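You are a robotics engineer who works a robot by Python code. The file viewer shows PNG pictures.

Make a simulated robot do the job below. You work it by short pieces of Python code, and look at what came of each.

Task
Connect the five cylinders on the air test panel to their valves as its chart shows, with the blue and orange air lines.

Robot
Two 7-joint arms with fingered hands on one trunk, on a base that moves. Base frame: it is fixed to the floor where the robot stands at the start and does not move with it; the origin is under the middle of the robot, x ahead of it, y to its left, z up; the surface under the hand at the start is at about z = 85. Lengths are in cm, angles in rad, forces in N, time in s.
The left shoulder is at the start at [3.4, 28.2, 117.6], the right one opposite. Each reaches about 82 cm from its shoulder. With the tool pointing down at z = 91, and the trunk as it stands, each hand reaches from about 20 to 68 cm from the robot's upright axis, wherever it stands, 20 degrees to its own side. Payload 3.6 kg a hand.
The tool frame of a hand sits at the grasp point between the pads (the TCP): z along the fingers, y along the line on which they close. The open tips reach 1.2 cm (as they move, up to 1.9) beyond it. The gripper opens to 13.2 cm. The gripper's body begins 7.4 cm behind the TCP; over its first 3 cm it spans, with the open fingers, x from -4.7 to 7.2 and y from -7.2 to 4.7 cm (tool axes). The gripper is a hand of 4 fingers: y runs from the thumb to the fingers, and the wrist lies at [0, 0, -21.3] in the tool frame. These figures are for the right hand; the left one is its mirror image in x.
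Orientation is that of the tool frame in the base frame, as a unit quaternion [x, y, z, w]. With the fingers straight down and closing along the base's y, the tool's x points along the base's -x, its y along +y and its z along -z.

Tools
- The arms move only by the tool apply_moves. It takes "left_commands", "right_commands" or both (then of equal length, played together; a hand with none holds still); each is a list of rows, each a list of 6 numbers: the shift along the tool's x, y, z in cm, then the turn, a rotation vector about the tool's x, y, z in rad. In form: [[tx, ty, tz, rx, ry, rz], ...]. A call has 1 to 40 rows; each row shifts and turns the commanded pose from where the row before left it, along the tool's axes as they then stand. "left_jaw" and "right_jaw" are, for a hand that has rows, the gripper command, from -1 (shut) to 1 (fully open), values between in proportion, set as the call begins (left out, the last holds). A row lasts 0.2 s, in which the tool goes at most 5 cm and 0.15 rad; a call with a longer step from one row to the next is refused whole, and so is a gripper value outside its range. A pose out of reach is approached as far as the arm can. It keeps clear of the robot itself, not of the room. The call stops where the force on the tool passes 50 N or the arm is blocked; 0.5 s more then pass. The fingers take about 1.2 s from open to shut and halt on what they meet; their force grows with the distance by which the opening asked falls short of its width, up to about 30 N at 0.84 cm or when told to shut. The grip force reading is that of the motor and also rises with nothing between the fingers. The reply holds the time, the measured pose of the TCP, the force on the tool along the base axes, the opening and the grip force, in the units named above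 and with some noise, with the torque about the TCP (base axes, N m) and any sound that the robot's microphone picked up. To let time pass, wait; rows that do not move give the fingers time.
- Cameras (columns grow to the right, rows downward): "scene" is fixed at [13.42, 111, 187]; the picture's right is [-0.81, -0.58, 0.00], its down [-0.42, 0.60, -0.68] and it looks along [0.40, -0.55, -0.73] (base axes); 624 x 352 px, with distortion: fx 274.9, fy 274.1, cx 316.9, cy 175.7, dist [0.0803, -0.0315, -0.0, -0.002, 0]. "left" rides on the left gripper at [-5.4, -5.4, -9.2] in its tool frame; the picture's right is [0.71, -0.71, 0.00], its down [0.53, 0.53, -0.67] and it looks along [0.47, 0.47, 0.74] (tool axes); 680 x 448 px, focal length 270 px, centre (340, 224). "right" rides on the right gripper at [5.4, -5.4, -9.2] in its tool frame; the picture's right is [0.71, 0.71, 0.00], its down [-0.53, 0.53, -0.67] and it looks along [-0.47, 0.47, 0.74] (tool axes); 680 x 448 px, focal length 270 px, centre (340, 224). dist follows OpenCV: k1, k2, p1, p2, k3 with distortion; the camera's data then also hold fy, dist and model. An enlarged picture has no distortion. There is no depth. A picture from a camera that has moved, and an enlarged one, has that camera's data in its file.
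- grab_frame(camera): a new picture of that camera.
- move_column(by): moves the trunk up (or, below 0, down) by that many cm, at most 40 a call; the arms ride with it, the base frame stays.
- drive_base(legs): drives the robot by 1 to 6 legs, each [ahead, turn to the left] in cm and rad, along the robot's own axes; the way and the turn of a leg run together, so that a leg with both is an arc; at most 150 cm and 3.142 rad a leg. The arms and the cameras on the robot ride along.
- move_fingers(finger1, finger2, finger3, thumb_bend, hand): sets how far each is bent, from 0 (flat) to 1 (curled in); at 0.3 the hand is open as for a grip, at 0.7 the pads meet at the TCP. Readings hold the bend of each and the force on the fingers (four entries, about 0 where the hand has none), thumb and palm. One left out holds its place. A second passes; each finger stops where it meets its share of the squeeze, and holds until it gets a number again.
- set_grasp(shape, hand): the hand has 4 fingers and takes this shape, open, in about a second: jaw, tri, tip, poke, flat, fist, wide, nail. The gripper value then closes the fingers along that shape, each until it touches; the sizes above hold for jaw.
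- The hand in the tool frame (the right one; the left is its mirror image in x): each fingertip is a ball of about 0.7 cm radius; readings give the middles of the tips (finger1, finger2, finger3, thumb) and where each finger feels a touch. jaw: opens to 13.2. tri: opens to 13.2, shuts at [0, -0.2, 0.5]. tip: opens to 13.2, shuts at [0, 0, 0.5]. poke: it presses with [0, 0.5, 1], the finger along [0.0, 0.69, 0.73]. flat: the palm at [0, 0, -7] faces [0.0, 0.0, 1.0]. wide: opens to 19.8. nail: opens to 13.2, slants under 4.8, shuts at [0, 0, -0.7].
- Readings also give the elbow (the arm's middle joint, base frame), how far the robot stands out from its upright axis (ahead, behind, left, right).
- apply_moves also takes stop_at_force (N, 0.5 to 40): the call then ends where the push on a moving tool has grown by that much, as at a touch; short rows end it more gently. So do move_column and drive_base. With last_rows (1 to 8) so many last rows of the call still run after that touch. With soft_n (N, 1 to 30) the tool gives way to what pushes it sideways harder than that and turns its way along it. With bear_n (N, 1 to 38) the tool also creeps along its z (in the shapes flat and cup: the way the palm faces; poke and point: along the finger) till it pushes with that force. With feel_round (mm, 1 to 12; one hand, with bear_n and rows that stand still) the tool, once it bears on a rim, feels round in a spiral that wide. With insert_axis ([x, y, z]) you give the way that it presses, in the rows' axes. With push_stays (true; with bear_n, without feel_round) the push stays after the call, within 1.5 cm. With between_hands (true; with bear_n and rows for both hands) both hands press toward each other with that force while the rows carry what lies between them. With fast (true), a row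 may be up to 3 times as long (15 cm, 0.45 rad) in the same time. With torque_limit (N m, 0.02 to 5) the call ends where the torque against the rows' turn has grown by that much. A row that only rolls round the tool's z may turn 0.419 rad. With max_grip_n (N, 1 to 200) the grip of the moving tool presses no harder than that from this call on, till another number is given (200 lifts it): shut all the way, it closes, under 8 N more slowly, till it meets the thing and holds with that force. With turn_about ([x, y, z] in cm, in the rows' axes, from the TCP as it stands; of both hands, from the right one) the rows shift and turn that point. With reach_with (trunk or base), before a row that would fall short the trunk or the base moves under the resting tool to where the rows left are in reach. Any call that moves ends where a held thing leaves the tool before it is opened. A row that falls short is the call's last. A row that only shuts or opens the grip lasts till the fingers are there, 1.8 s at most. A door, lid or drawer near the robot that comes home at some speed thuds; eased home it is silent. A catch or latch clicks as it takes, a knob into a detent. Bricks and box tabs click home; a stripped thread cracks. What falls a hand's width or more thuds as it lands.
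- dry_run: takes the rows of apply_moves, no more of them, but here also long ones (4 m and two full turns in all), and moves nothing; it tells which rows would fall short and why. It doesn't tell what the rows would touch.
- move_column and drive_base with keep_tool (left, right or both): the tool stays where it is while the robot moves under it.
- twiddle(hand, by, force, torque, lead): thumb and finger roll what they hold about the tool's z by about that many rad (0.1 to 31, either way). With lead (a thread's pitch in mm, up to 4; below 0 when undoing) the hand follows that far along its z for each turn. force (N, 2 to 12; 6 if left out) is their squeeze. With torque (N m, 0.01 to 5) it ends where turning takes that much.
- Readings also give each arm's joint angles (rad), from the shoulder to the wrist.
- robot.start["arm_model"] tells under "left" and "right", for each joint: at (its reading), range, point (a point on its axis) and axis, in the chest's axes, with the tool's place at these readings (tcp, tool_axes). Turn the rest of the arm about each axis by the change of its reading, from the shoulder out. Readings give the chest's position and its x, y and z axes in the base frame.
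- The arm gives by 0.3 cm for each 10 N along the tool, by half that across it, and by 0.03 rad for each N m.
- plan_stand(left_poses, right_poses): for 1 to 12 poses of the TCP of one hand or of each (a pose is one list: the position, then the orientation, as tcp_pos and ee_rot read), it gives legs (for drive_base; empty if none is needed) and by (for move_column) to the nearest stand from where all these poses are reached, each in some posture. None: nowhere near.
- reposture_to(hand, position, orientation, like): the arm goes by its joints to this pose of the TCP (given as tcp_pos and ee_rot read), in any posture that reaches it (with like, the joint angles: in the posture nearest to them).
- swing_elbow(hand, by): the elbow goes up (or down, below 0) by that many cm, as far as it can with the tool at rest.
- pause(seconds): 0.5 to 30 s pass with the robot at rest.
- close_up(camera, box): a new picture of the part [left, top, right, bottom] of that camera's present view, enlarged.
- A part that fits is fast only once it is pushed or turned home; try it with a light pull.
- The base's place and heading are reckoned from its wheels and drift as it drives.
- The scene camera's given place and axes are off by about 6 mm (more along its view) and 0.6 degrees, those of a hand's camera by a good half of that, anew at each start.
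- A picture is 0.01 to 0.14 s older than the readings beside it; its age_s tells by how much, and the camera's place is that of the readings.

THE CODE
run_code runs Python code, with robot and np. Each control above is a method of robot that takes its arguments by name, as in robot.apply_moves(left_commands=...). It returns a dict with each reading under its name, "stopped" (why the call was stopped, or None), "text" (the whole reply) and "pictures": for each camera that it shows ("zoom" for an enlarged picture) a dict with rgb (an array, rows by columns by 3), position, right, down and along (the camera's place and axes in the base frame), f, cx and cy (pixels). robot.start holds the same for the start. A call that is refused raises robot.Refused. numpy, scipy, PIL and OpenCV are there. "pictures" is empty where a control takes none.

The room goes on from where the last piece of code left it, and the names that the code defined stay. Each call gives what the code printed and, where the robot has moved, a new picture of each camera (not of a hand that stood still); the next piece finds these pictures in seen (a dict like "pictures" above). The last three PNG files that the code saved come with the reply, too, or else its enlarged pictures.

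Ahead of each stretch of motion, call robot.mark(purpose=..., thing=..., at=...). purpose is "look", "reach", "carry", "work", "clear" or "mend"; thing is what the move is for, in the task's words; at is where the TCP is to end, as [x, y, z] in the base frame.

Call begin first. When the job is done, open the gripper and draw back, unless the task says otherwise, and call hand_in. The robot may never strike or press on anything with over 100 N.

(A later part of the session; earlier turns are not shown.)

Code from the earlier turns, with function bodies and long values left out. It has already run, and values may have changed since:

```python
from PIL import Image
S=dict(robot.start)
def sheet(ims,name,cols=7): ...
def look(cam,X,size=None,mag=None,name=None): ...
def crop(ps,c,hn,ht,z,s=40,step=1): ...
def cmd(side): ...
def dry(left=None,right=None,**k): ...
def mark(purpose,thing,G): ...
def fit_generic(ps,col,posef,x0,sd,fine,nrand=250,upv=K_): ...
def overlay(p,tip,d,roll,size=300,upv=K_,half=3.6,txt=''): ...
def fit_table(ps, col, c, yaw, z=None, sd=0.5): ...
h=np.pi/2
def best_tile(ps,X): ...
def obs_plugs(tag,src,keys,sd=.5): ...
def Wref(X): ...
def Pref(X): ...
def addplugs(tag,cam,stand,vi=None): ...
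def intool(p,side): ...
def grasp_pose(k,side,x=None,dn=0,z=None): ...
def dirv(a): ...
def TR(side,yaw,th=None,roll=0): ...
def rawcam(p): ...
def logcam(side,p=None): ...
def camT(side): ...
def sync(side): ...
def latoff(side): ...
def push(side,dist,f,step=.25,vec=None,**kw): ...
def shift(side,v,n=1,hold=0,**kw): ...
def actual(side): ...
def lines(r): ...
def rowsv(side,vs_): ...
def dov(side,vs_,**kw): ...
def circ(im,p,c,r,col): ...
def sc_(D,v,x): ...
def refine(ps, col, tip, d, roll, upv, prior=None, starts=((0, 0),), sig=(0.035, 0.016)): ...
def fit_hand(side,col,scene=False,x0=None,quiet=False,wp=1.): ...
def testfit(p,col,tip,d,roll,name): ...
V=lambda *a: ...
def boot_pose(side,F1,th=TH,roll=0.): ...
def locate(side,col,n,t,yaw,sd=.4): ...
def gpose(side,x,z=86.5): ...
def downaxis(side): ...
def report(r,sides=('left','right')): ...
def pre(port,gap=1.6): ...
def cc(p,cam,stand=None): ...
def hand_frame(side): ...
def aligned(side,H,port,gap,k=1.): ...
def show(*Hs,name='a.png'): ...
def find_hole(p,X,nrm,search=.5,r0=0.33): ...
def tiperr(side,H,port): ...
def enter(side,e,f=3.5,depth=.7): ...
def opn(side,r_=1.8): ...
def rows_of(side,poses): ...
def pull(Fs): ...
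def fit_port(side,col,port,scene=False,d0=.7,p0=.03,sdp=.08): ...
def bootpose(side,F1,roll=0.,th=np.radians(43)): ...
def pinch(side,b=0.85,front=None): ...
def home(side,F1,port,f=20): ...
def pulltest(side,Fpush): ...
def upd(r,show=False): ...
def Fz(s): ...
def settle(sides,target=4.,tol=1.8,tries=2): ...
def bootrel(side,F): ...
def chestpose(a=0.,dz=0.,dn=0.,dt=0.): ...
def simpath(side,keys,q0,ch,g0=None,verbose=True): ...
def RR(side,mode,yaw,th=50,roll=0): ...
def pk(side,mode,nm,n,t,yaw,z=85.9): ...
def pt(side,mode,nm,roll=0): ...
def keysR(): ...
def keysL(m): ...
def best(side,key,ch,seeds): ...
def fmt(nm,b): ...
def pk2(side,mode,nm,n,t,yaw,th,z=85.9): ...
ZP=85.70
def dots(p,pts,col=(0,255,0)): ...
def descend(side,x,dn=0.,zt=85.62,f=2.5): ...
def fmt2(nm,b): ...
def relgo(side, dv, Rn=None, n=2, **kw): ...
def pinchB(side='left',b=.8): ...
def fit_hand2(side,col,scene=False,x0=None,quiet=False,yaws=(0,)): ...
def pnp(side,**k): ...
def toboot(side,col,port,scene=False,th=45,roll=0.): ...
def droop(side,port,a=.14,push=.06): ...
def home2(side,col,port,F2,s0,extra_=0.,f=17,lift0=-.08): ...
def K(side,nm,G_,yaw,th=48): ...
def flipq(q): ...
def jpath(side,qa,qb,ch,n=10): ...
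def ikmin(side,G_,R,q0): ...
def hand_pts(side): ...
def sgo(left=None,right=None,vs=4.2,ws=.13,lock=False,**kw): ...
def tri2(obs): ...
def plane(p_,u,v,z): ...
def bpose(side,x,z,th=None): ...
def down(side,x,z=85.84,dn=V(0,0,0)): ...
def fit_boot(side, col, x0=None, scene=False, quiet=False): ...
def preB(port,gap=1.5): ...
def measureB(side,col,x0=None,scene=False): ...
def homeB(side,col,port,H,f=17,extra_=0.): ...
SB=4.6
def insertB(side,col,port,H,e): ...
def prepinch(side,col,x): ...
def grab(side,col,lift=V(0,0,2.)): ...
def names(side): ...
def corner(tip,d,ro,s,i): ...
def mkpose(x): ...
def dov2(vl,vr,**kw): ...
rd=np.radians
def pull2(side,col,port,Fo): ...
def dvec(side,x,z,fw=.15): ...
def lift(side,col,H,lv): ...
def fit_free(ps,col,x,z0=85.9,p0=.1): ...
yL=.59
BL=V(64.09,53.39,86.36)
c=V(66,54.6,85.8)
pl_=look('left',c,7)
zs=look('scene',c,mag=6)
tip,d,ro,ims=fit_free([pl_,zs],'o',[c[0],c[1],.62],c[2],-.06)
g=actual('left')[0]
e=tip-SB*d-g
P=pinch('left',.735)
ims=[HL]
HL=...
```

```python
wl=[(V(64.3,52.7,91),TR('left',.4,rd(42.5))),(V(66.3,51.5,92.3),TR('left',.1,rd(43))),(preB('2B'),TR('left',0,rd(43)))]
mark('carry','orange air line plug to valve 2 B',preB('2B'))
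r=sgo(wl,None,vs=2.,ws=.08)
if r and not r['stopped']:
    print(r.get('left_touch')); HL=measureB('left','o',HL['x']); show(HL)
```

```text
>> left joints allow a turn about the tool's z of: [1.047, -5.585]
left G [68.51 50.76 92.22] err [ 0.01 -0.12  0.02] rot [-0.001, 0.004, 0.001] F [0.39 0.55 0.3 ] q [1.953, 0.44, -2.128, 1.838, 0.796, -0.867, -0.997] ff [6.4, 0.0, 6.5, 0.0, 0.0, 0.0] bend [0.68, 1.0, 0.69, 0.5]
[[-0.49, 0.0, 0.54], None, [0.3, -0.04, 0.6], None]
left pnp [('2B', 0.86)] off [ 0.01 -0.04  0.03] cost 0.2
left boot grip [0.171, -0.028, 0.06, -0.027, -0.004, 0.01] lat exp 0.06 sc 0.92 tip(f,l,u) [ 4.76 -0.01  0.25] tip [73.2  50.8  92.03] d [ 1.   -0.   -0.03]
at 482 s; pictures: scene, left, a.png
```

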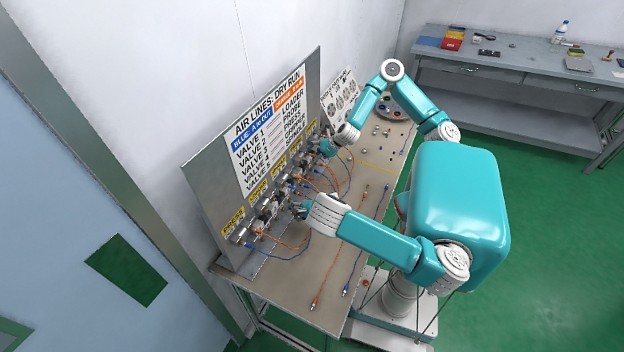

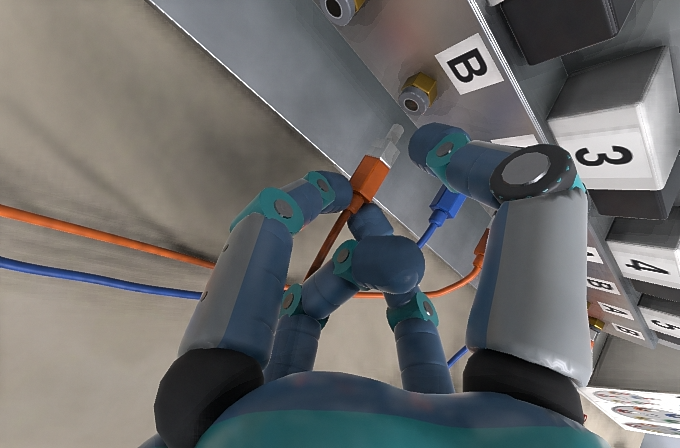

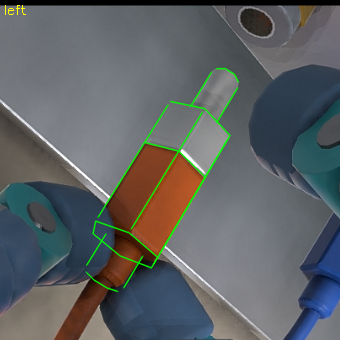

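```python
aL=aligned('left',HL,'2B',.4,k=1.)
r=sgo([aL],None,vs=1.2,ws=.05)
HL=measureB('left','o',HL['x']); HLs=measureB('left','o',HL['x'],scene=True); show(HL,HLs)
eL=tiperr('left',HL,'2B'); eLs=tiperr('left',HLs,'2B'); print(eL,eLs)
```

```text
>> left joints allow a turn about the tool's z of: [1.047, -5.585]
left G [69.26 50.8  92.05] err [-0.06 -0.12 -0.02] rot [0.001, -0.005, -0.005] F [-0.46  0.27 -0.4 ] q [1.934, 0.431, -2.128, 1.819, 0.745, -0.887, -0.972] ff [6.5, 0.1, 6.5, 0.0, 0.1, 0.0] bend [0.68, 1.0, 0.69, 0.5]
left pnp [('2A', 0.85), ('2B', 0.86)] off [-0.03 -0.04  0.08] cost 0.6
left boot grip [0.139, 0.029, 0.051, -0.028, -0.008, 0.041] lat exp 0.07 sc 0.94 tip(f,l,u) [4.73 0.   0.26] tip [73.99 50.82 92.13] d [ 1.   -0.01 -0.01]
left pnp [('2A', 0.85), ('2B', 0.86)] off [-0.03 -0.04  0.08] cost 0.6
left boot grip [0.136, 0.028, 0.052, -0.027, -0.008, 0.043] lat exp 0.07 sc 1.33 tip(f,l,u) [4.73 0.   0.27] tip [73.99 50.82 92.13] d [ 1.   -0.01 -0.01]
[ 0.51  0.07 -0.07] [ 0.51  0.07 -0.08]
at 482 s; pictures: scene, left, a.png
```

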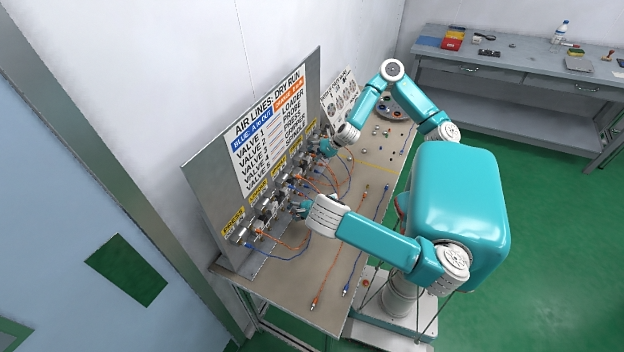

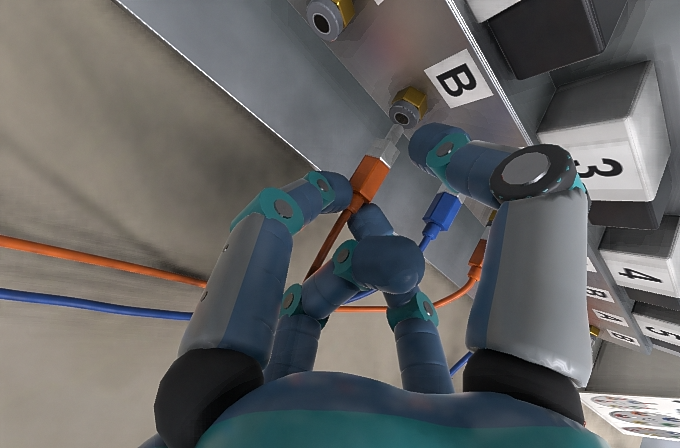

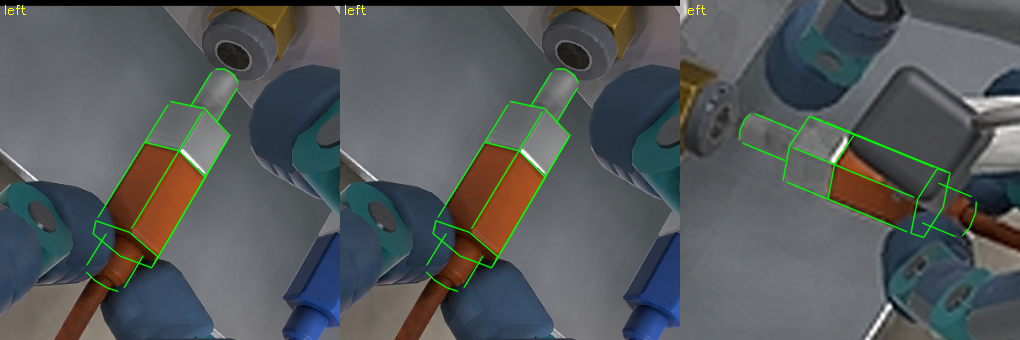

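```python
H2L=insertB('left','o','2B',HL,eL); ims=[H2L]
if H2L['dep']>.2:
    r,FoL,F3=homeB('left','o','2B',H2L,f=20,extra_=.1); ims.append(F3)
show(*ims)
```

```text
left moved [ 0.74  0.07 -0.04] F [-0.58  0.19 -0.4 ] ff [6.9, 0.1, 6.5, 0.1, 0.1, 0.0] | stopped in row 6 (left hand): the force on the tool changed by as much as was asked; the commanded pose now lies on the row's line, as far along as th
  depth by travel 0.24 [[-0.41, 0.01, 0.58], [0.27, -0.06, 0.58]]
left pnp [('2A', 0.82)] off [ 0.02 -0.05  0.02] cost 0.2
left boot grip [0.128, 0.048, 0.062, -0.027, -0.003, 0.055] lat exp 0.05 sc 0.85 tip(f,l,u) [4.72 0.04 0.33] tip [74.79 50.92 92.1 ] d [ 1.   -0.    0.01]
tip rel. port [0.29 0.04 0.04]
left moved [ 1.07 -0.06  0.07] F [-19.65   1.14   1.9 ] ff [15.9, 0.1, 15.5, 0.0, 0.0, 0.0] | heard: snap
   [[-0.63, -0.19, 0.64], [0.49, -0.23, 0.7]] [[-0.85, 0.03, 0.57], [0.71, -0.01, 0.47]]
left pnp [('2A', 0.85)] off [ 0.01 -0.02  0.01] cost 0.0
2B depth 1.28 pitch 0.021 yaw 0.008 roll -0.03 off [0.   0.05] sc 0.82 boot [-3.21 -0.03 -0.05]
at 486 s; pictures: scene, left, a.png
```

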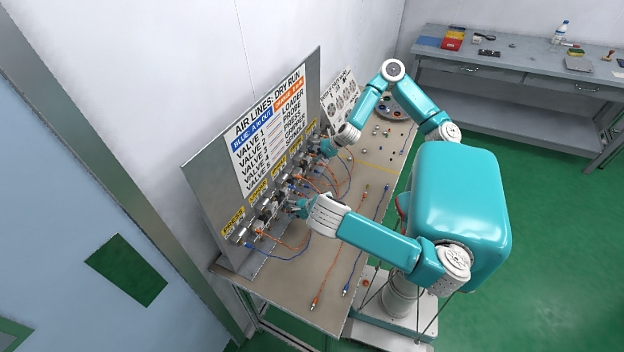

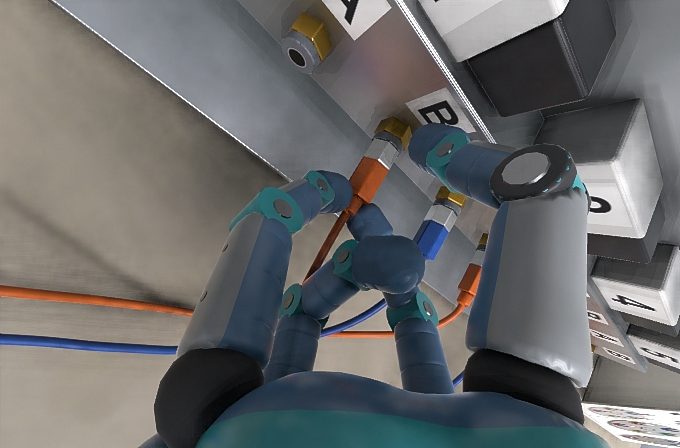

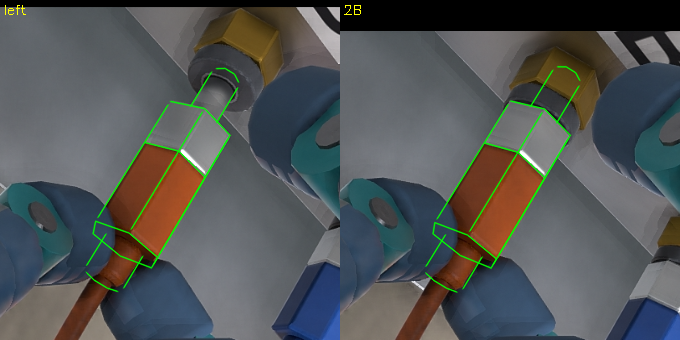

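```python
fp,F4=pull2('left','o','2B',FoL); print(fp); ims=list(F4['im'])
if F4['depth']>1.1:
    mark('clear','orange air line of valve 2, left plug',cmd('left')[0]); opn('left',1.45)
for nm,(n_,t_,yw,col) in dict(L9=(39.6,68.5,h,'b'),R9=(39.6,13.75,-h,'b'),L8=(47.8,77.3,h,'o'),R8=(47.63,22.54,-h,'o'),L10=(39.4,-13,h,'b')).items():
    zs=look('scene',V(n_,t_,ZP),mag=6); x,sc,pose=fit_table([zs],col,(n_,t_),yw,sd=.3); print(nm,x,sc); globals()['x'+nm]=x; ims.append(overlay(zs,*pose,size=340,txt=nm))
sheet(ims,'a.png',3)
z2=look('scene',V(55,40,86),mag=1.6)
Image.fromarray(crop([z2],(55,30),22,52,85.3,s=12,step=4)).save('c.png')
```

```text
left moved [-0.12  0.04 -0.05] F [ 2.29 -0.79  0.21] ff [5.7, 0.1, 6.7, 0.0, 0.0, 0.0] | 
left pnp [('2A', 0.87)] off [-0.02  0.04 -0.01] cost 0.1
2B depth 1.32 pitch 0.025 yaw -0.001 roll -0.03 off [ 0.01 -0.  ] sc 0.84 boot [-3.18  0.01 -0.12]
2.2878704756037935
L9 [39.63 68.48  1.56] 1.0732069859442408
R9 [39.64 13.74 -1.57] 0.8978672405766477
L8 [47.75 77.34  1.56] 1.1141000745628866
R8 [47.64 22.54 -1.57] 1.0491387120636695
L10 [ 39.41 -13.02   1.57] 0.8840942399284699
at 488 s; pictures: scene, left, a.png, c.png
```

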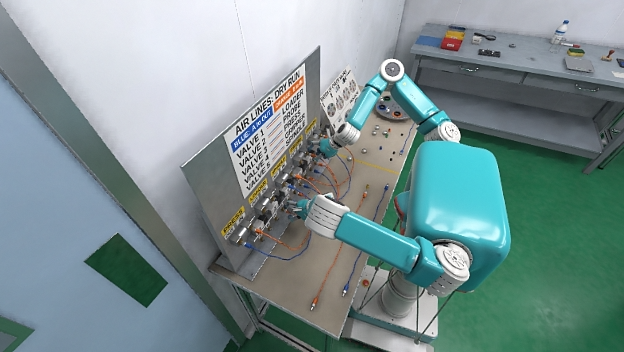

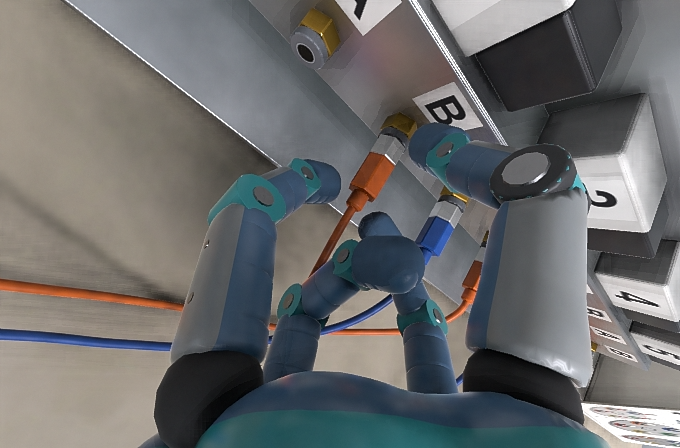

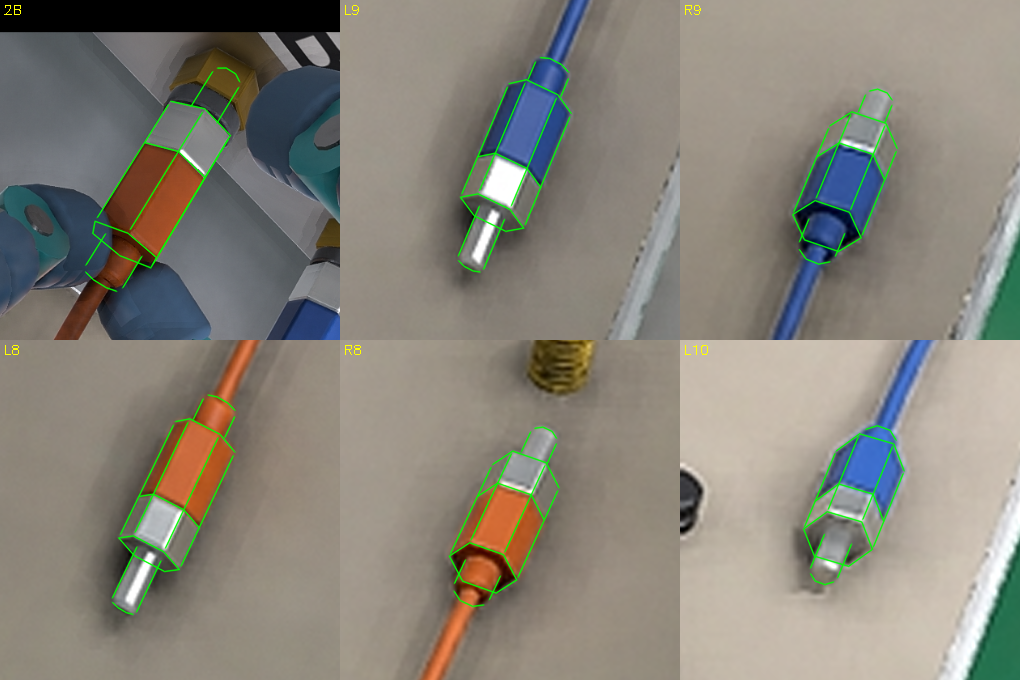

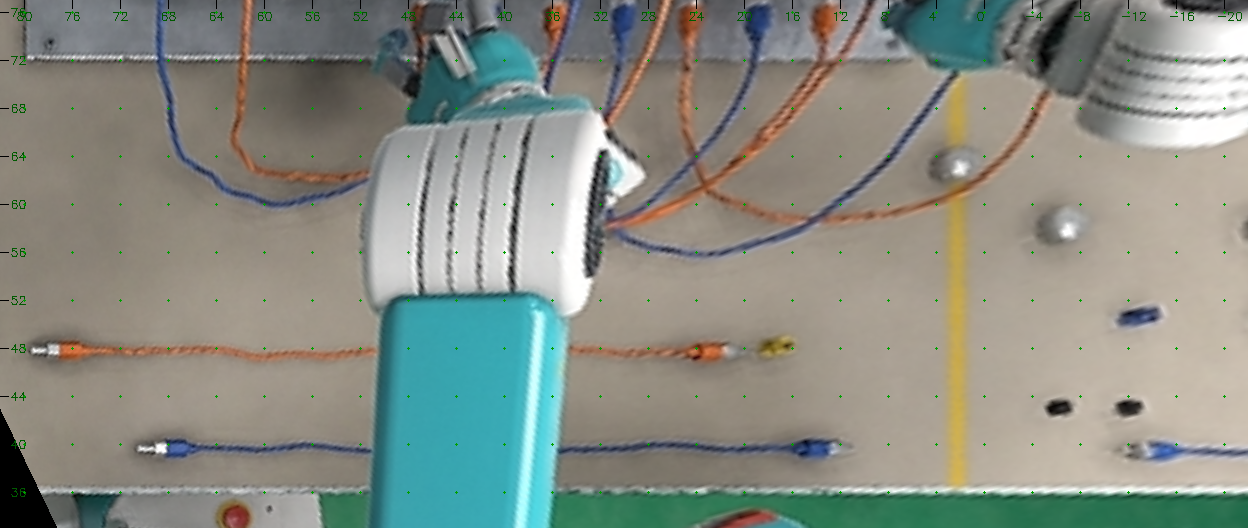

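```python
sync('left'); sync('right')
gl,Rl=cmd('left'); gr,Rr=cmd('right'); TP=rd(52)
GL,RL=bpose('left',xL9,86.9,TP); GR,RR_=bpose('right',xR9,86.9,TP)
wl=[(gl+V(-2.2,.3,3.2),Rl),(V(61,55,98),TR('left',.45,rd(45))),(V(50,62.5,97),TR('left',1.2,rd(48))),(V(41,66,91.5),TR('left',1.53,rd(51))),(GL,RL)]
wr=[(gr+V(-2.2,0,3.2),Rr),(V(62,23,107.5),TR('right',-.55,rd(43))),(V(52,17.5,99),TR('right',-1.25,rd(48))),(V(41.5,16,91.5),TR('right',-1.55,rd(51))),(GR,RR_)]
cl=[(V(40.5,65,94),TR('left',1.5,rd(51))),(V(48,64.5,99),TR('left',1.3,rd(49))),(V(56,63,103),TR('left',.75,rd(47))),(V(62.5,58,98),TR('left',.2,rd(46))),(preB('2A'),TR('left',0,rd(45)))]
cr=[(V(41,17.5,94),TR('right',-1.55,rd(51))),(V(50,18.5,100),TR('right',-1.4,rd(49))),(V(59,23.5,107),TR('right',-.85,rd(46))),(V(65,31,107.5),TR('right',-.25,rd(44))),(preB('PrO'),TR('right',0,rd(43)))]
ch=chestpose()
simpath('left',[('w',)+w for w in wl]+[('c',)+w for w in cl],S['left_joint angles'],ch); simpath('right',[('w',)+w for w in wr]+[('c',)+w for w in cr],S['right_joint angles'],ch)
dry(wl,wr,vs=4.2,ws=.13,lock=True);
dry(wl+cl,wr+cr,vs=4.8,ws=.145,lock=True);
```

```text
w     err 0.0 worst 0.0 mg 0.62 j4 [1.5, 0.63, -1.54, 1.89, 0.67, -1.27, -1.48] elb [ 46.  78. 118.]
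  w     err 0.0 worst 0.0 mg 0.43 j4 [1.79, 0.57, -1.73, 2.09, 0.97, -1.57, -0.86] elb [ 47.  74. 127.]
  w     err 0.0 worst 0.0 mg 0.34 j6 [1.98, 0.45, -1.94, 2.15, 1.53, -1.67, -0.1] elb [ 46.  69. 131.]
  w     err 0.0 worst 0.0 mg 0.30 j4 [1.84, 0.37, -2.04, 2.21, 1.66, -1.64, 0.34] elb [ 48.  68. 126.]
  w     err 0.0 worst 0.0 mg 0.36 j6 [1.7, 0.3, -2.1, 2.14, 1.59, -1.65, 0.42] elb [ 49.  68. 121.]
  c     err 0.0 worst 0.0 mg 0.25 j4 [1.92, 0.36, -2.0, 2.26, 1.72, -1.63, 0.33] elb [ 47.  67. 128.]
  c     err 0.0 worst 0.0 mg 0.31 j4 [2.02, 0.51, -1.94, 2.21, 1.62, -1.69, -0.04] elb [ 46.  70. 133.]
  c     err 0.0 worst 0.0 mg 0.24 j4 [1.97, 0.73, -1.81, 2.27, 1.21, -1.66, -0.61] elb [ 44.  77. 133.]
  c     err 0.0 worst 0.0 mg 0.32 j4 [1.57, 0.8, -1.59, 2.2, 0.71, -1.49, -1.22] elb [ 44.  82. 122.]
  c     err 0.0 worst 0.0 mg 0.58 j4 [1.35, 0.74, -1.5, 1.93, 0.56, -1.23, -1.56] elb [ 44.  82. 115.]
  w     err 0.0 worst 0.0 mg 0.38 j4 [1.73, 1.04, -1.43, 2.13, 1.15, -1.45, -1.47] elb [ 52.  -1. 129.]
  w     err 0.0 worst 0.0 mg 0.25 j4 [2.0, 0.91, -1.7, 2.26, 1.36, -1.7, -0.73] elb [ 52.   4. 134.]
  w     err 0.0 worst 0.0 mg 0.25 j4 [1.97, 0.64, -1.95, 2.26, 1.72, -1.71, 0.11] elb [ 54.  12. 132.]
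  w     err 0.0 worst 0.0 mg 0.22 j4 [1.75, 0.43, -2.0, 2.29, 1.82, -1.61, 0.63] elb [ 56.  16. 123.]
  w     err 0.0 worst 0.0 mg 0.30 j4 [1.61, 0.34, -2.05, 2.21, 1.74, -1.6, 0.71] elb [ 56.  18. 118.]
  c     err 0.0 worst 0.0 mg 0.21 j4 [1.82, 0.41, -1.94, 2.3, 1.92, -1.61, 0.63] elb [ 56.  17. 126.]
  c     err 0.0 worst 0.0 mg 0.28 j6 [1.98, 0.6, -1.91, 2.21, 1.87, -1.73, 0.21] elb [ 54.  13. 132.]
  c     err 0.0 worst 0.0 mg 0.26 j6 [2.11, 0.72, -1.8, 2.17, 1.59, -1.74, -0.41] elb [ 52.  10. 137.]
  c     err 0.0 worst 0.0 mg 0.38 j4 [1.95, 0.78, -1.63, 2.13, 1.21, -1.6, -0.98] elb [ 54.   8. 133.]
  c     err 0.0 worst 0.0 mg 0.44 j4 [1.76, 0.82, -1.54, 2.08, 1.01, -1.47, -1.28] elb [ 55.   5. 128.]
20 rows; every row is in reach
left fingertips at the last pose, as now bent (base frame): [[27.5, 71.5, 86.9], [29.4, 69.3, 91.0], [30.6, 71.9, 86.9], [28.7, 74.2, 90.0]]
right fingertips at the last pose, as now bent (base frame): [[35.0, 22.1, 86.8], [36.1, 24.7, 90.9], [38.0, 22.5, 86.8], [36.8, 19.8, 90.0]]
38 rows; every row is in reach
left fingertips at the last pose, as now bent (base frame): [[59.0, 67.8, 92.3], [57.3, 65.9, 96.7], [59.4, 64.7, 92.4], [62.0, 66.6, 95.1]]
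right fingertips at the last pose, as now bent (base frame): [[62.6, 42.1, 104.7], [60.6, 43.3, 109.0], [62.2, 45.0, 104.7], [65.3, 44.0, 107.4]]
at 488 s; pictures: scene
```

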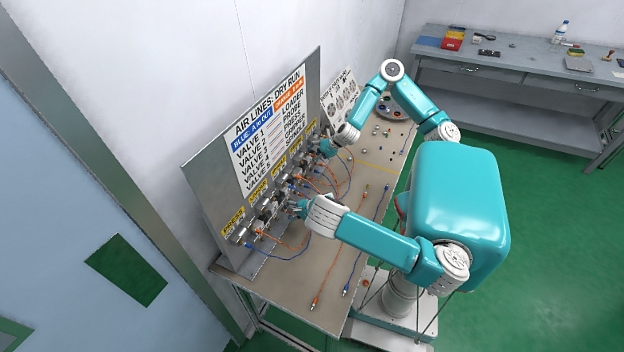

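```python
mark('reach','blue air line for valve 2, both plugs',GL-V(0,0,1.0))
r=sgo(wl,wr,vs=4.0,ws=.13,lock=True)
if r:
    report(r)
    xL,sc,i1=locate('left','b',*xL9,sd=.3); xR,sc,i2=locate('right','b',*xR9,sd=.3); sheet([i1,i2],'a.png')
    z=look('scene',V(64,40,94),mag=3.2); Image.fromarray(z['rgb']).resize((1248,704)).save('c.png')
```

```text
>> left joints allow a turn about the tool's z of: [3.316, -2.618] | right joints allow a turn about the tool's z of: [2.269, -3.665]
left G [39.49 65.97 87.13] err [-0.1  -0.19  0.23] rot [-0.001, 0.001, 0.005] F [0.64 0.91 0.1 ] q [1.805, 0.232, -2.161, 2.143, 1.653, -1.522, 0.415] ff [0.1, 0.1, 0.1, 0.0, 0.0, 0.0] bend [0.65, 1.0, 0.65, 0.5]
right G [39.45 15.95 86.86] err [-0.2  -0.12 -0.04] rot [-0.004, -0.0, -0.002] F [ 0.15 -0.33 -0.5 ] q [1.674, 0.302, -2.096, 2.222, 1.775, -1.524, 0.707] ff [0.0, 0.1, 0.1, 0.0, 0.1, 0.1] bend [0.65, 1.0, 0.65, 0.5]
left [39.59 65.95 87.05] F [0.64 0.91 0.1 ] [0.1, 0.1, 0.1, 0.0, 0.0, 0.0] [[-1.54, -0.01, 0.63], [-0.02, -1.59, -3.92], [1.52, 0.04, 0.51], [-0.03, -3.98, 0.61]] None
right [39.65 16.02 86.8 ] F [ 0.15 -0.33 -0.5 ] [0.0, 0.1, 0.1, 0.0, 0.1, 0.1] [[1.46, 0.06, 0.42], [-0.03, -1.69, -3.84], [-1.53, 0.02, 0.5], [-0.01, -3.95, 0.46]] None
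left plug [39.66 68.54  1.56] sc 0.96
right plug [39.75 13.89 -1.56] sc 0.98
at 493 s; pictures: scene, right, left, a.png, c.png
```

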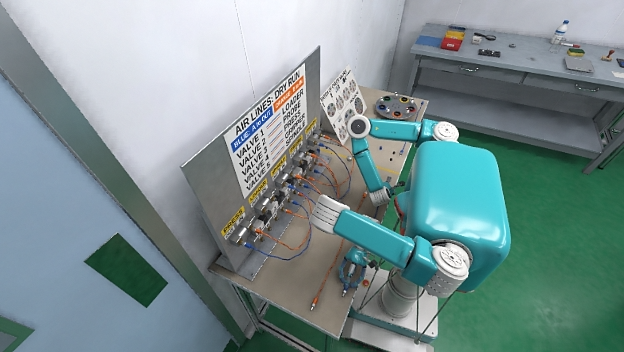

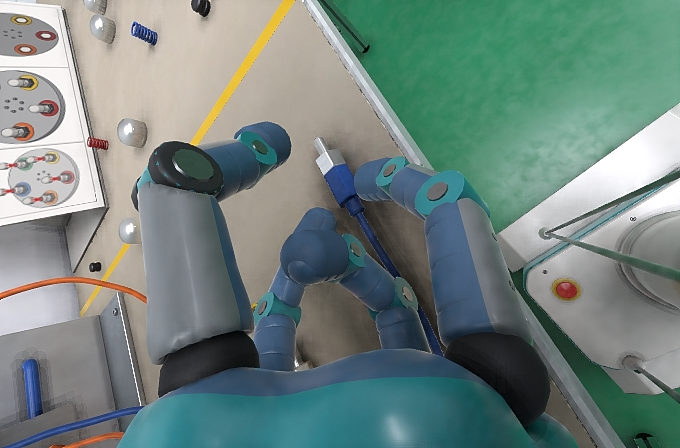

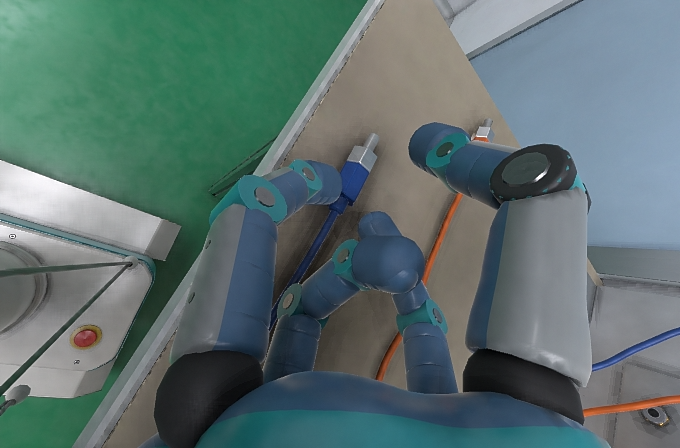

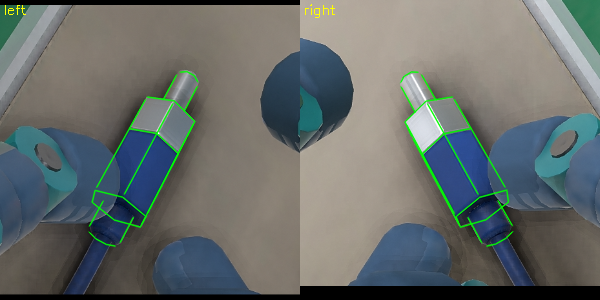

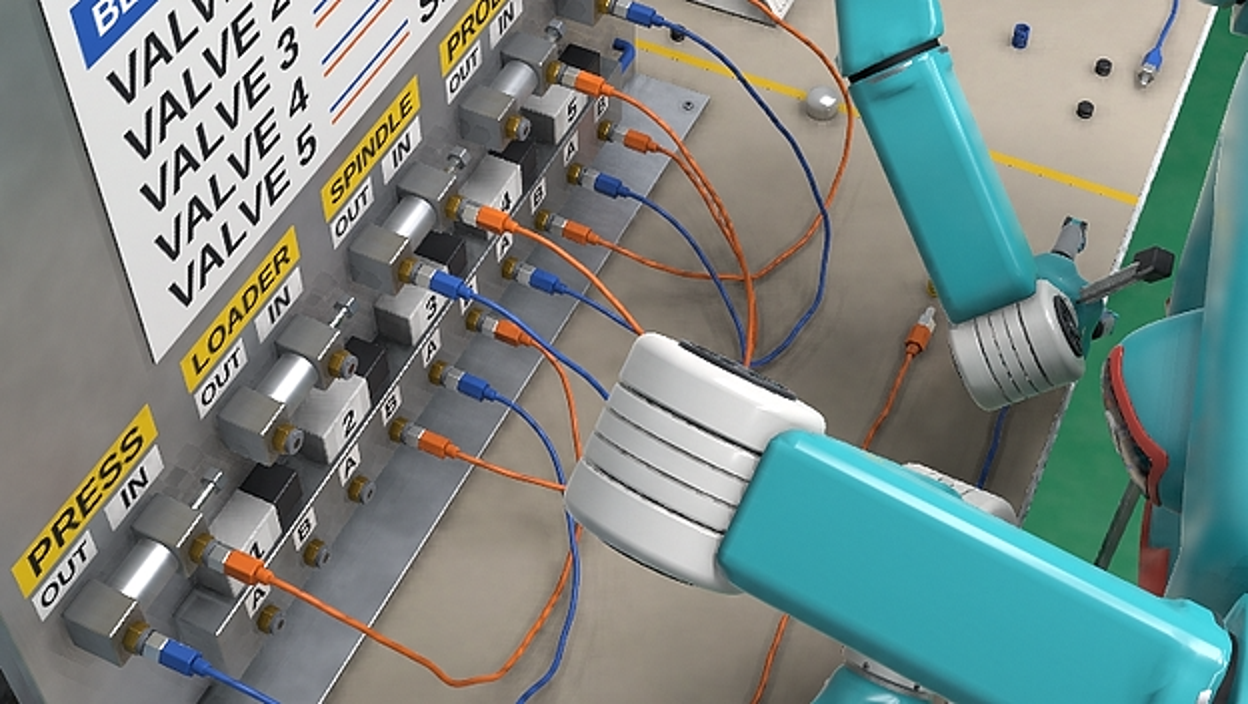

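```python
r=dov2(dvec('left',xL,85.83,.08),dvec('right',xR,85.85,.17))
xL,i1=prepinch('left','b',xL); xR,i2=prepinch('right','b',xR); sheet([i1,i2],'a.png')
```

```text
left moved [-0.04  0.29 -1.2 ] F [0.59 0.45 0.37] ff [0.1, 0.1, 0.2, 0.1, 0.0, 0.1]
right moved [ 0.16  0.04 -0.88] F [-0.29  0.07  0.59] ff [0.1, 0.1, 0.0, 0.1, 0.0, 0.1]

left plug [39.54 68.52  1.55] sc 0.88 boot-G: fwd -0.05 left 0.07 z 85.85 [0.1, 0.1, 0.2, 0.1, 0.0, 0.1]
right plug [39.8  13.78 -1.57] sc 1.05 boot-G: fwd -0.05 left -0.02 z 85.92 [0.1, 0.1, 0.0, 0.1, 0.0, 0.1]
at 494 s; pictures: scene, right, left, a.png
```

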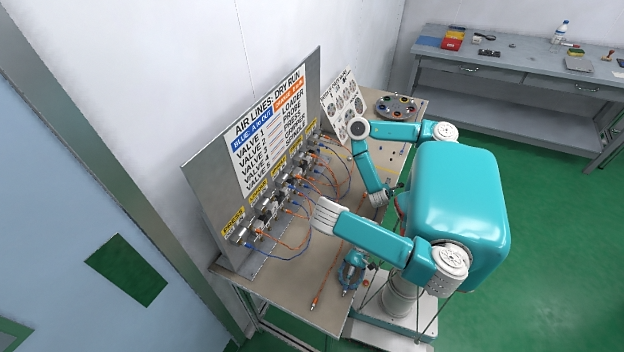

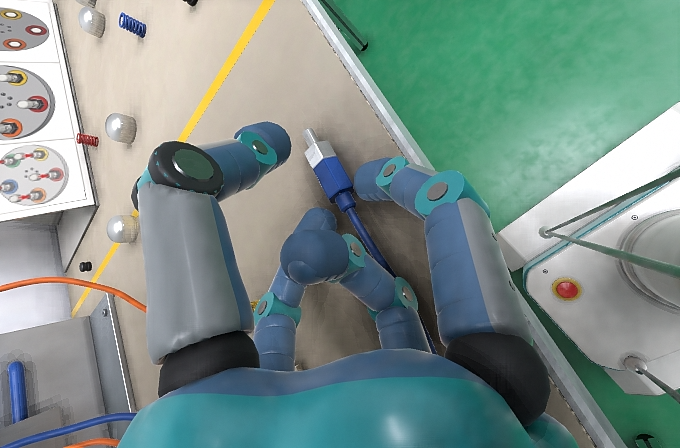

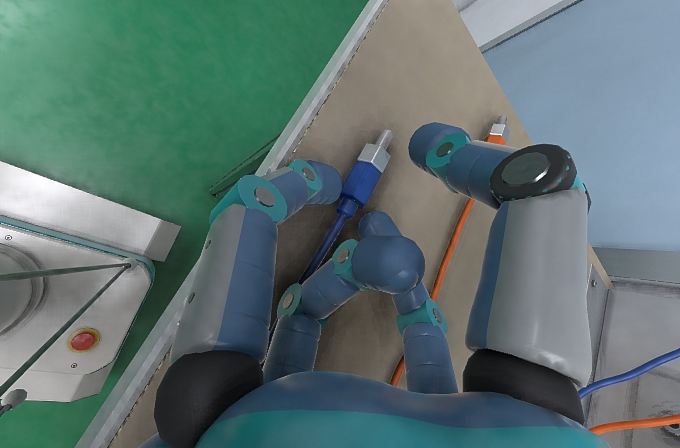

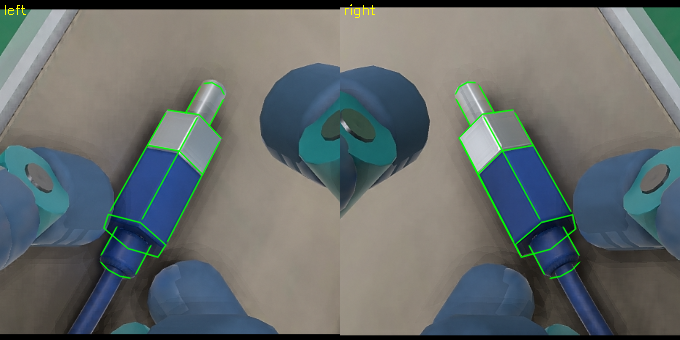

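```python
r,F,mv=dov('right',[V(0,-.13,-.07),V(0,0,0)])
mark('carry','blue air line for valve 2, both plugs',cmd('left')[0]+V(0,-.5,2))
PL=pinch('left',.735); PR=pinch('right',.735)
HL=fit_boot('left','b'); HR=fit_boot('right','b'); show(HL,HR)
```

```text
right moved [-0.08  0.02 -0.09] F [ 0.16  1.09 -0.1 ] ff [0.0, 0.0, 0.1, 0.1, 0.0, 0.0] | 
left pinch tips [[-0.99, 0.01, 0.66], [0.87, -0.01, 0.62]] ff [7.9, 0.0, 8.7, 0.0, 0.0, 0.1] touch [[-0.54, -0.1, 0.95], [0.6, -0.1, 0.98]] F [ 0.3  -2.68  3.6 ] 
right pinch tips [[0.78, 0.01, 0.62], [-0.86, -0.03, 0.59]] ff [7.7, 0.1, 7.0, 0.1, 0.1, 0.1] touch [[0.38, -0.04, 0.88], [-0.56, -0.09, 1.0]] F [-1.5   1.44  2.6 ] 
left boot grip [-0.318, -0.125, -0.046, 0.079, -0.001, 0.058] lat exp -0.00 sc 0.84 tip(f,l,u) [ 4.28  0.06 -0.34] tip [39.65 70.78 85.72] d [0.01 1.   0.02]
right boot grip [-0.036, -0.35, -0.019, 0.001, -0.01, 0.029] lat exp 0.07 sc 0.85 tip(f,l,u) [ 4.56 -0.02 -0.44] tip [39.71 11.39 85.71] d [-0.01 -1.    0.05]
at 496 s; pictures: scene, a.png
```

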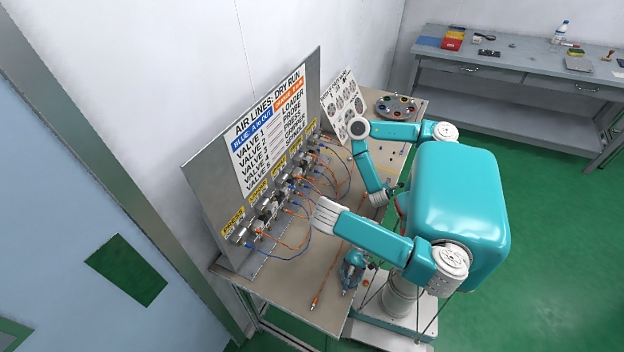

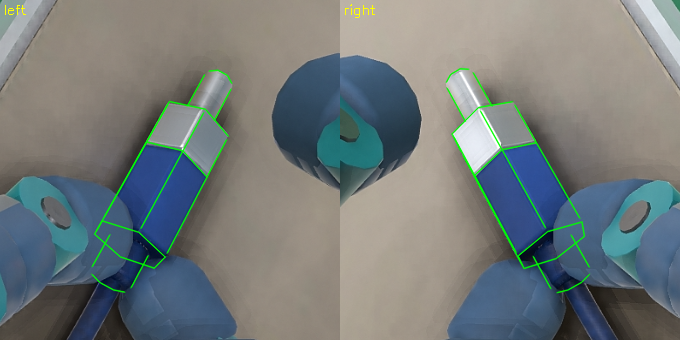

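```python
def liftv(lv): return [V(0,0,.2),V(0,0,.4),(lv-V(0,0,.6))/2,(lv-V(0,0,.6))/2]
r=dov2(liftv(V(.3,-.5,2)),liftv(V(.3,.5,2)))
report(r)
HL=fit_boot('left','b',x0=[0,-.3,0,0,0]); HR=fit_boot('right','b',x0=[0,-.3,0,0,0]); show(HL,HR)
```

```text
left moved [ 0.34 -0.21  1.95] F [ 1.07 -0.26  0.  ] ff [7.0, 0.0, 6.9, 0.0, 0.1, 0.0]
right moved [0.35 0.22 1.78] F [0.65 0.31 0.6 ] ff [6.3, 0.1, 6.2, 0.0, 0.1, 0.0]

left [39.94 65.84 87.92] F [ 1.07 -0.26  0.  ] [7.0, 0.0, 6.9, 0.0, 0.1, 0.0] [[-0.84, 0.03, 0.59], [-0.02, -1.59, -3.92], [0.87, -0.01, 0.62], [0.0, -3.99, 0.52]] [[-0.51, -0.04, 0.85], None, [0.62, -0.09, 0.98], None]
right [40.03 16.32 87.7 ] F [0.65 0.31 0.6 ] [6.3, 0.1, 6.2, 0.0, 0.1, 0.0] [[0.78, 0.01, 0.62], [-0.03, -1.69, -3.84], [-0.78, 0.04, 0.68], [-0.01, -3.95, 0.46]] [[0.46, -0.09, 1.0], None, [-0.64, -0.12, 1.0], None]
left boot grip [-0.039, -0.187, -0.003, -0.039, 0.022, -0.045] lat exp -0.04 sc 0.74 tip(f,l,u) [ 4.56  0.06 -0.2 ] tip [39.96 70.55 87.87] d [-0.01  1.    0.07]
right boot grip [0.191, -0.545, 0.037, -0.013, -0.01, 0.038] lat exp 0.04 sc 0.86 tip(f,l,u) [ 4.79 -0.01 -0.37] tip [40.01 11.67 87.79] d [-0.01 -0.99  0.11]
at 497 s; pictures: scene, right, left, a.png
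```

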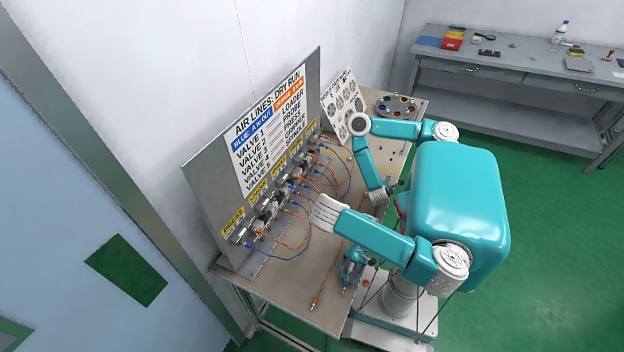

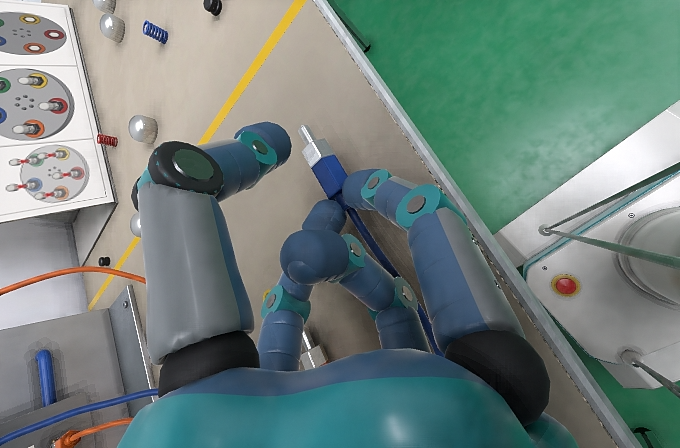

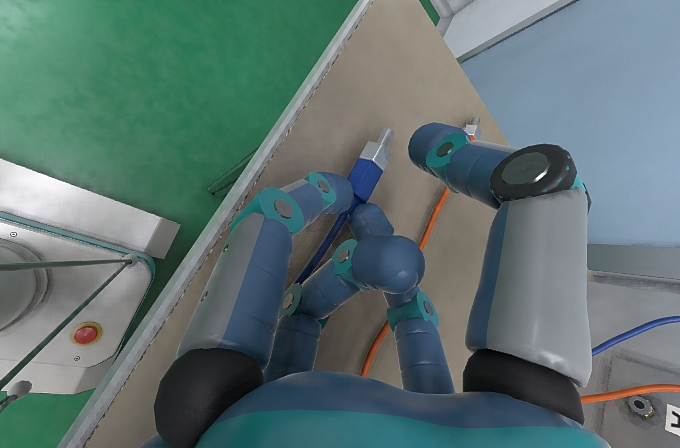

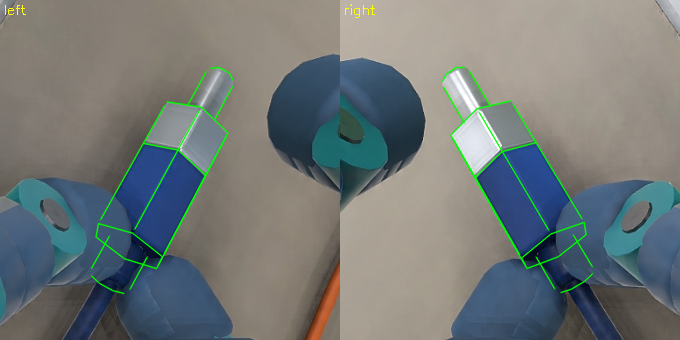

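```python
cl=[(V(40.8,65.2,94),TR('left',1.52,rd(52))),(V(48,64.5,99.5),TR('left',1.3,rd(50))),(V(56,63,103),TR('left',.75,rd(48))),(V(62.5,58,98),TR('left',.2,rd(47))),(preB('2A'),TR('left',0,rd(47)))]
cr=[(V(41,17,94),TR('right',-1.55,rd(52))),(V(50,18,100.5),TR('right',-1.4,rd(50))),(V(59,23.5,107),TR('right',-.85,rd(47))),(V(65,31,107.5),TR('right',-.25,rd(44))),(preB('PrO'),TR('right',0,rd(42)))]
mark('carry','blue air line to valve 2 A and PROBE OUT',preB('2A'))
r=sgo(cl,cr,vs=3.0,ws=.10,lock=True)
if r:
    report(r)
    if not r['stopped']:
        HL=measureB('left','b',HL['x']); HR=measureB('right','b',HR['x']); show(HL,HR)
    z=look('scene',V(62,45,92),mag=3); Image.fromarray(z['rgb']).save('c.png')
```

```text
>> left joints allow a turn about the tool's z of: [2.618, -5.76] | right joints allow a turn about the tool's z of: [4.712, -2.269]
left G [68.45 55.88 92.42] err [-0.05 -0.26  0.21] rot [0.002, 0.001, 0.007] F [-0.14  0.43 -0.6 ] q [1.894, 0.583, -2.15, 1.941, 0.588, -0.927, -0.944] ff [6.4, 0.0, 6.3, 0.1, 0.0, 0.0] bend [0.69, 1.0, 0.69, 0.5]
right G [ 68.49  33.2  104.66] err [-0.01 -0.02 -0.07] rot [-0.005, -0.005, 0.002] F [ 0.18 -0.13  0.5 ] q [2.011, 0.798, -1.82, 2.077, 1.114, -1.255, -1.164] ff [5.9, 0.1, 5.8, 0.0, 0.0, 0.0] bend [0.69, 1.0, 0.69, 0.5]
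left [68.5  56.03 92.47] F [-0.14  0.43 -0.6 ] [6.4, 0.0, 6.3, 0.1, 0.0, 0.0] [[-0.84, 0.03, 0.59], [-0.02, -1.59, -3.92], [0.87, -0.01, 0.62], [0.0, -3.99, 0.52]] [[-0.6, -0.19, 1.04], None, [0.6, -0.11, 1.07], None]
right [ 68.58  33.17 104.7 ] F [ 0.18 -0.13  0.5 ] [5.9, 0.1, 5.8, 0.0, 0.0, 0.0] [[0.78, 0.01, 0.62], [-0.03, -1.69, -3.84], [-0.78, 0.04, 0.68], [-0.01, -3.95, 0.46]] [[0.61, -0.18, 1.13], None, [-0.58, -0.11, 1.2], None]
left pnp [('1B', 0.86), ('2A', 0.86)] off [ 0.09 -0.11 -0.16] cost 2.5
left boot grip [0.125, -0.44, 0.109, 0.101, 0.013, -0.024] lat exp -0.01 sc 0.91 tip(f,l,u) [4.7  0.04 0.06] tip [73.29 55.98 92.28] d [1.   0.02 0.09]
right pnp [('PrO', 0.87)] off [0.   0.02 0.01] cost 0.0
right boot grip [0.074, -0.49, 0.168, -0.035, -0.003, 0.01] lat exp -0.01 sc 0.93 tip(f,l,u) [ 4.61 -0.    0.28] tip [ 73.2   33.18 104.52] d [ 1.   -0.    0.07]
at 502 s; pictures: scene, right, left, a.png, c.png
```

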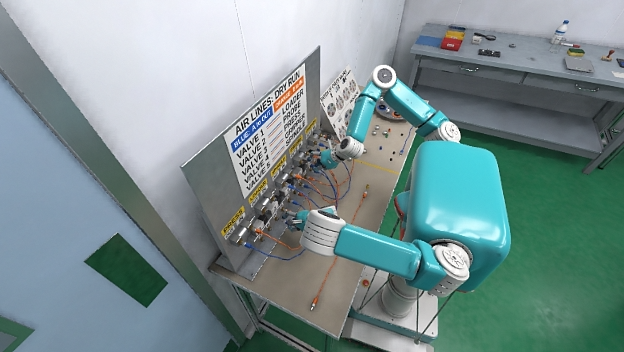

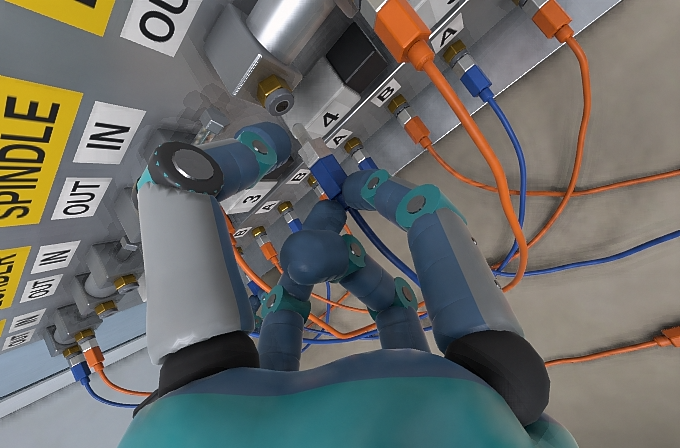

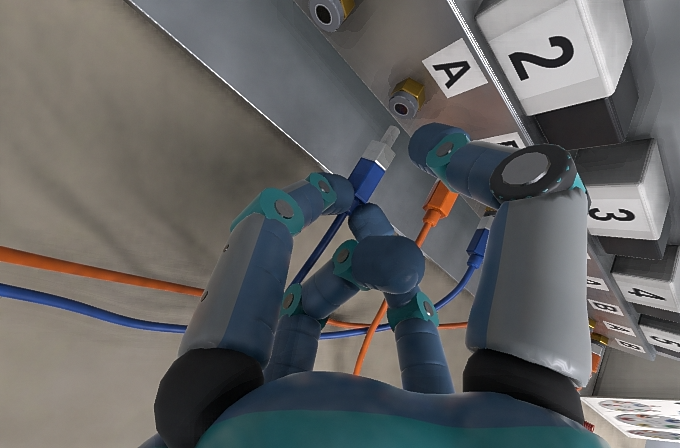

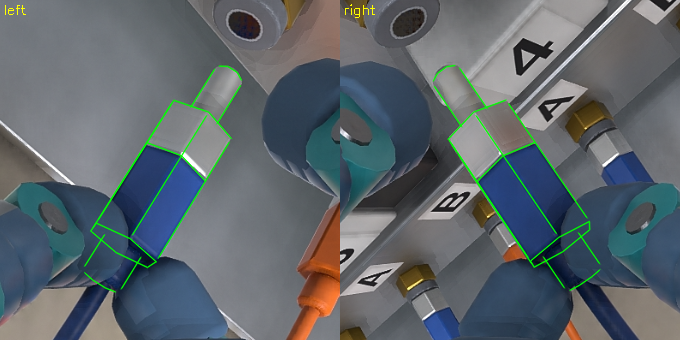

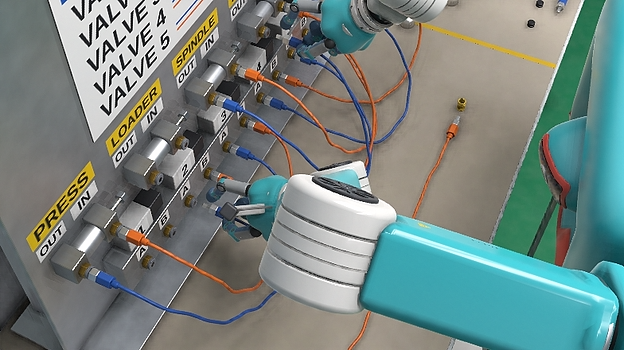

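```python
aL=aligned('left',HL,'2A',.4,k=.9); aR=aligned('right',HR,'PrO',.4,k=.8); aR=(aR[0]-V(0,0,.04),aR[1])
mark('carry','blue air line plugs to valve 2 A and PROBE OUT',aR[0])
r=sgo([aL],[aR],vs=1.2,ws=.05)
HL=measureB('left','b',HL['x']); HR=measureB('right','b',HR['x']); HRs=measureB('right','b',HR['x'],scene=True); show(HL,HRs)
eL=tiperr('left',HL,'2A'); eR=tiperr('right',HR,'PrO'); eRs=tiperr('right',HRs,'PrO'); print(eL,eR,eRs)
```

```text
>> left joints allow a turn about the tool's z of: [2.443, -5.934] | right joints allow a turn about the tool's z of: [4.712, -1.92]
left G [69.32 56.16 92.45] err [-0.01 -0.1  -0.17] rot [-0.002, -0.005, -0.0] F [ 0.96 -0.35  0.4 ] q [1.927, 0.59, -2.169, 1.88, 0.714, -0.798, -1.051] ff [6.4, 0.0, 6.3, 0.1, 0.0, 0.1] bend [0.69, 1.0, 0.69, 0.5]
right G [ 69.28  33.09 104.86] err [-0.22 -0.11 -0.1 ] rot [0.003, 0.001, -0.004] F [ 0.17 -0.23 -0.2 ] q [2.005, 0.81, -1.806, 2.016, 1.194, -1.218, -1.258] ff [5.8, 0.0, 5.9, 0.0, 0.0, 0.0] bend [0.69, 1.0, 0.69, 0.5]
left pnp [('1B', 0.87), ('2A', 0.81)] off [ 0.01 -0.16 -0.2 ] cost 2.7
left boot grip [0.101, -0.385, 0.11, -0.017, 0.021, -0.053] lat exp -0.00 sc 0.92 tip(f,l,u) [4.67 0.04 0.12] tip [74.11 56.15 92.07] d [1.   0.01 0.01]
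right pnp [('PrO', 0.77)] off [ 0.09 -0.    0.04] cost 0.5
right boot grip [0.085, -0.522, 0.188, -0.036, -0.005, 0.021] lat exp 0.01 sc 0.95 tip(f,l,u) [ 4.6  -0.    0.34] tip [ 74.04  33.17 104.55] d [ 1.   -0.    0.03]
right pnp [('PrO', 0.77)] off [ 0.09 -0.    0.04] cost 0.5
right boot grip [0.042, -0.44, 0.179, -0.042, -0.001, -0.019] lat exp 0.01 sc 1.66 tip(f,l,u) [ 4.57 -0.03  0.38] tip [ 74.02  33.15 104.6 ] d [1.   0.   0.02]
[ 0.39 -0.01 -0.01] [0.45 0.05 0.03] [ 0.48  0.07 -0.02]
at 503 s; pictures: scene, right, left, a.png
```

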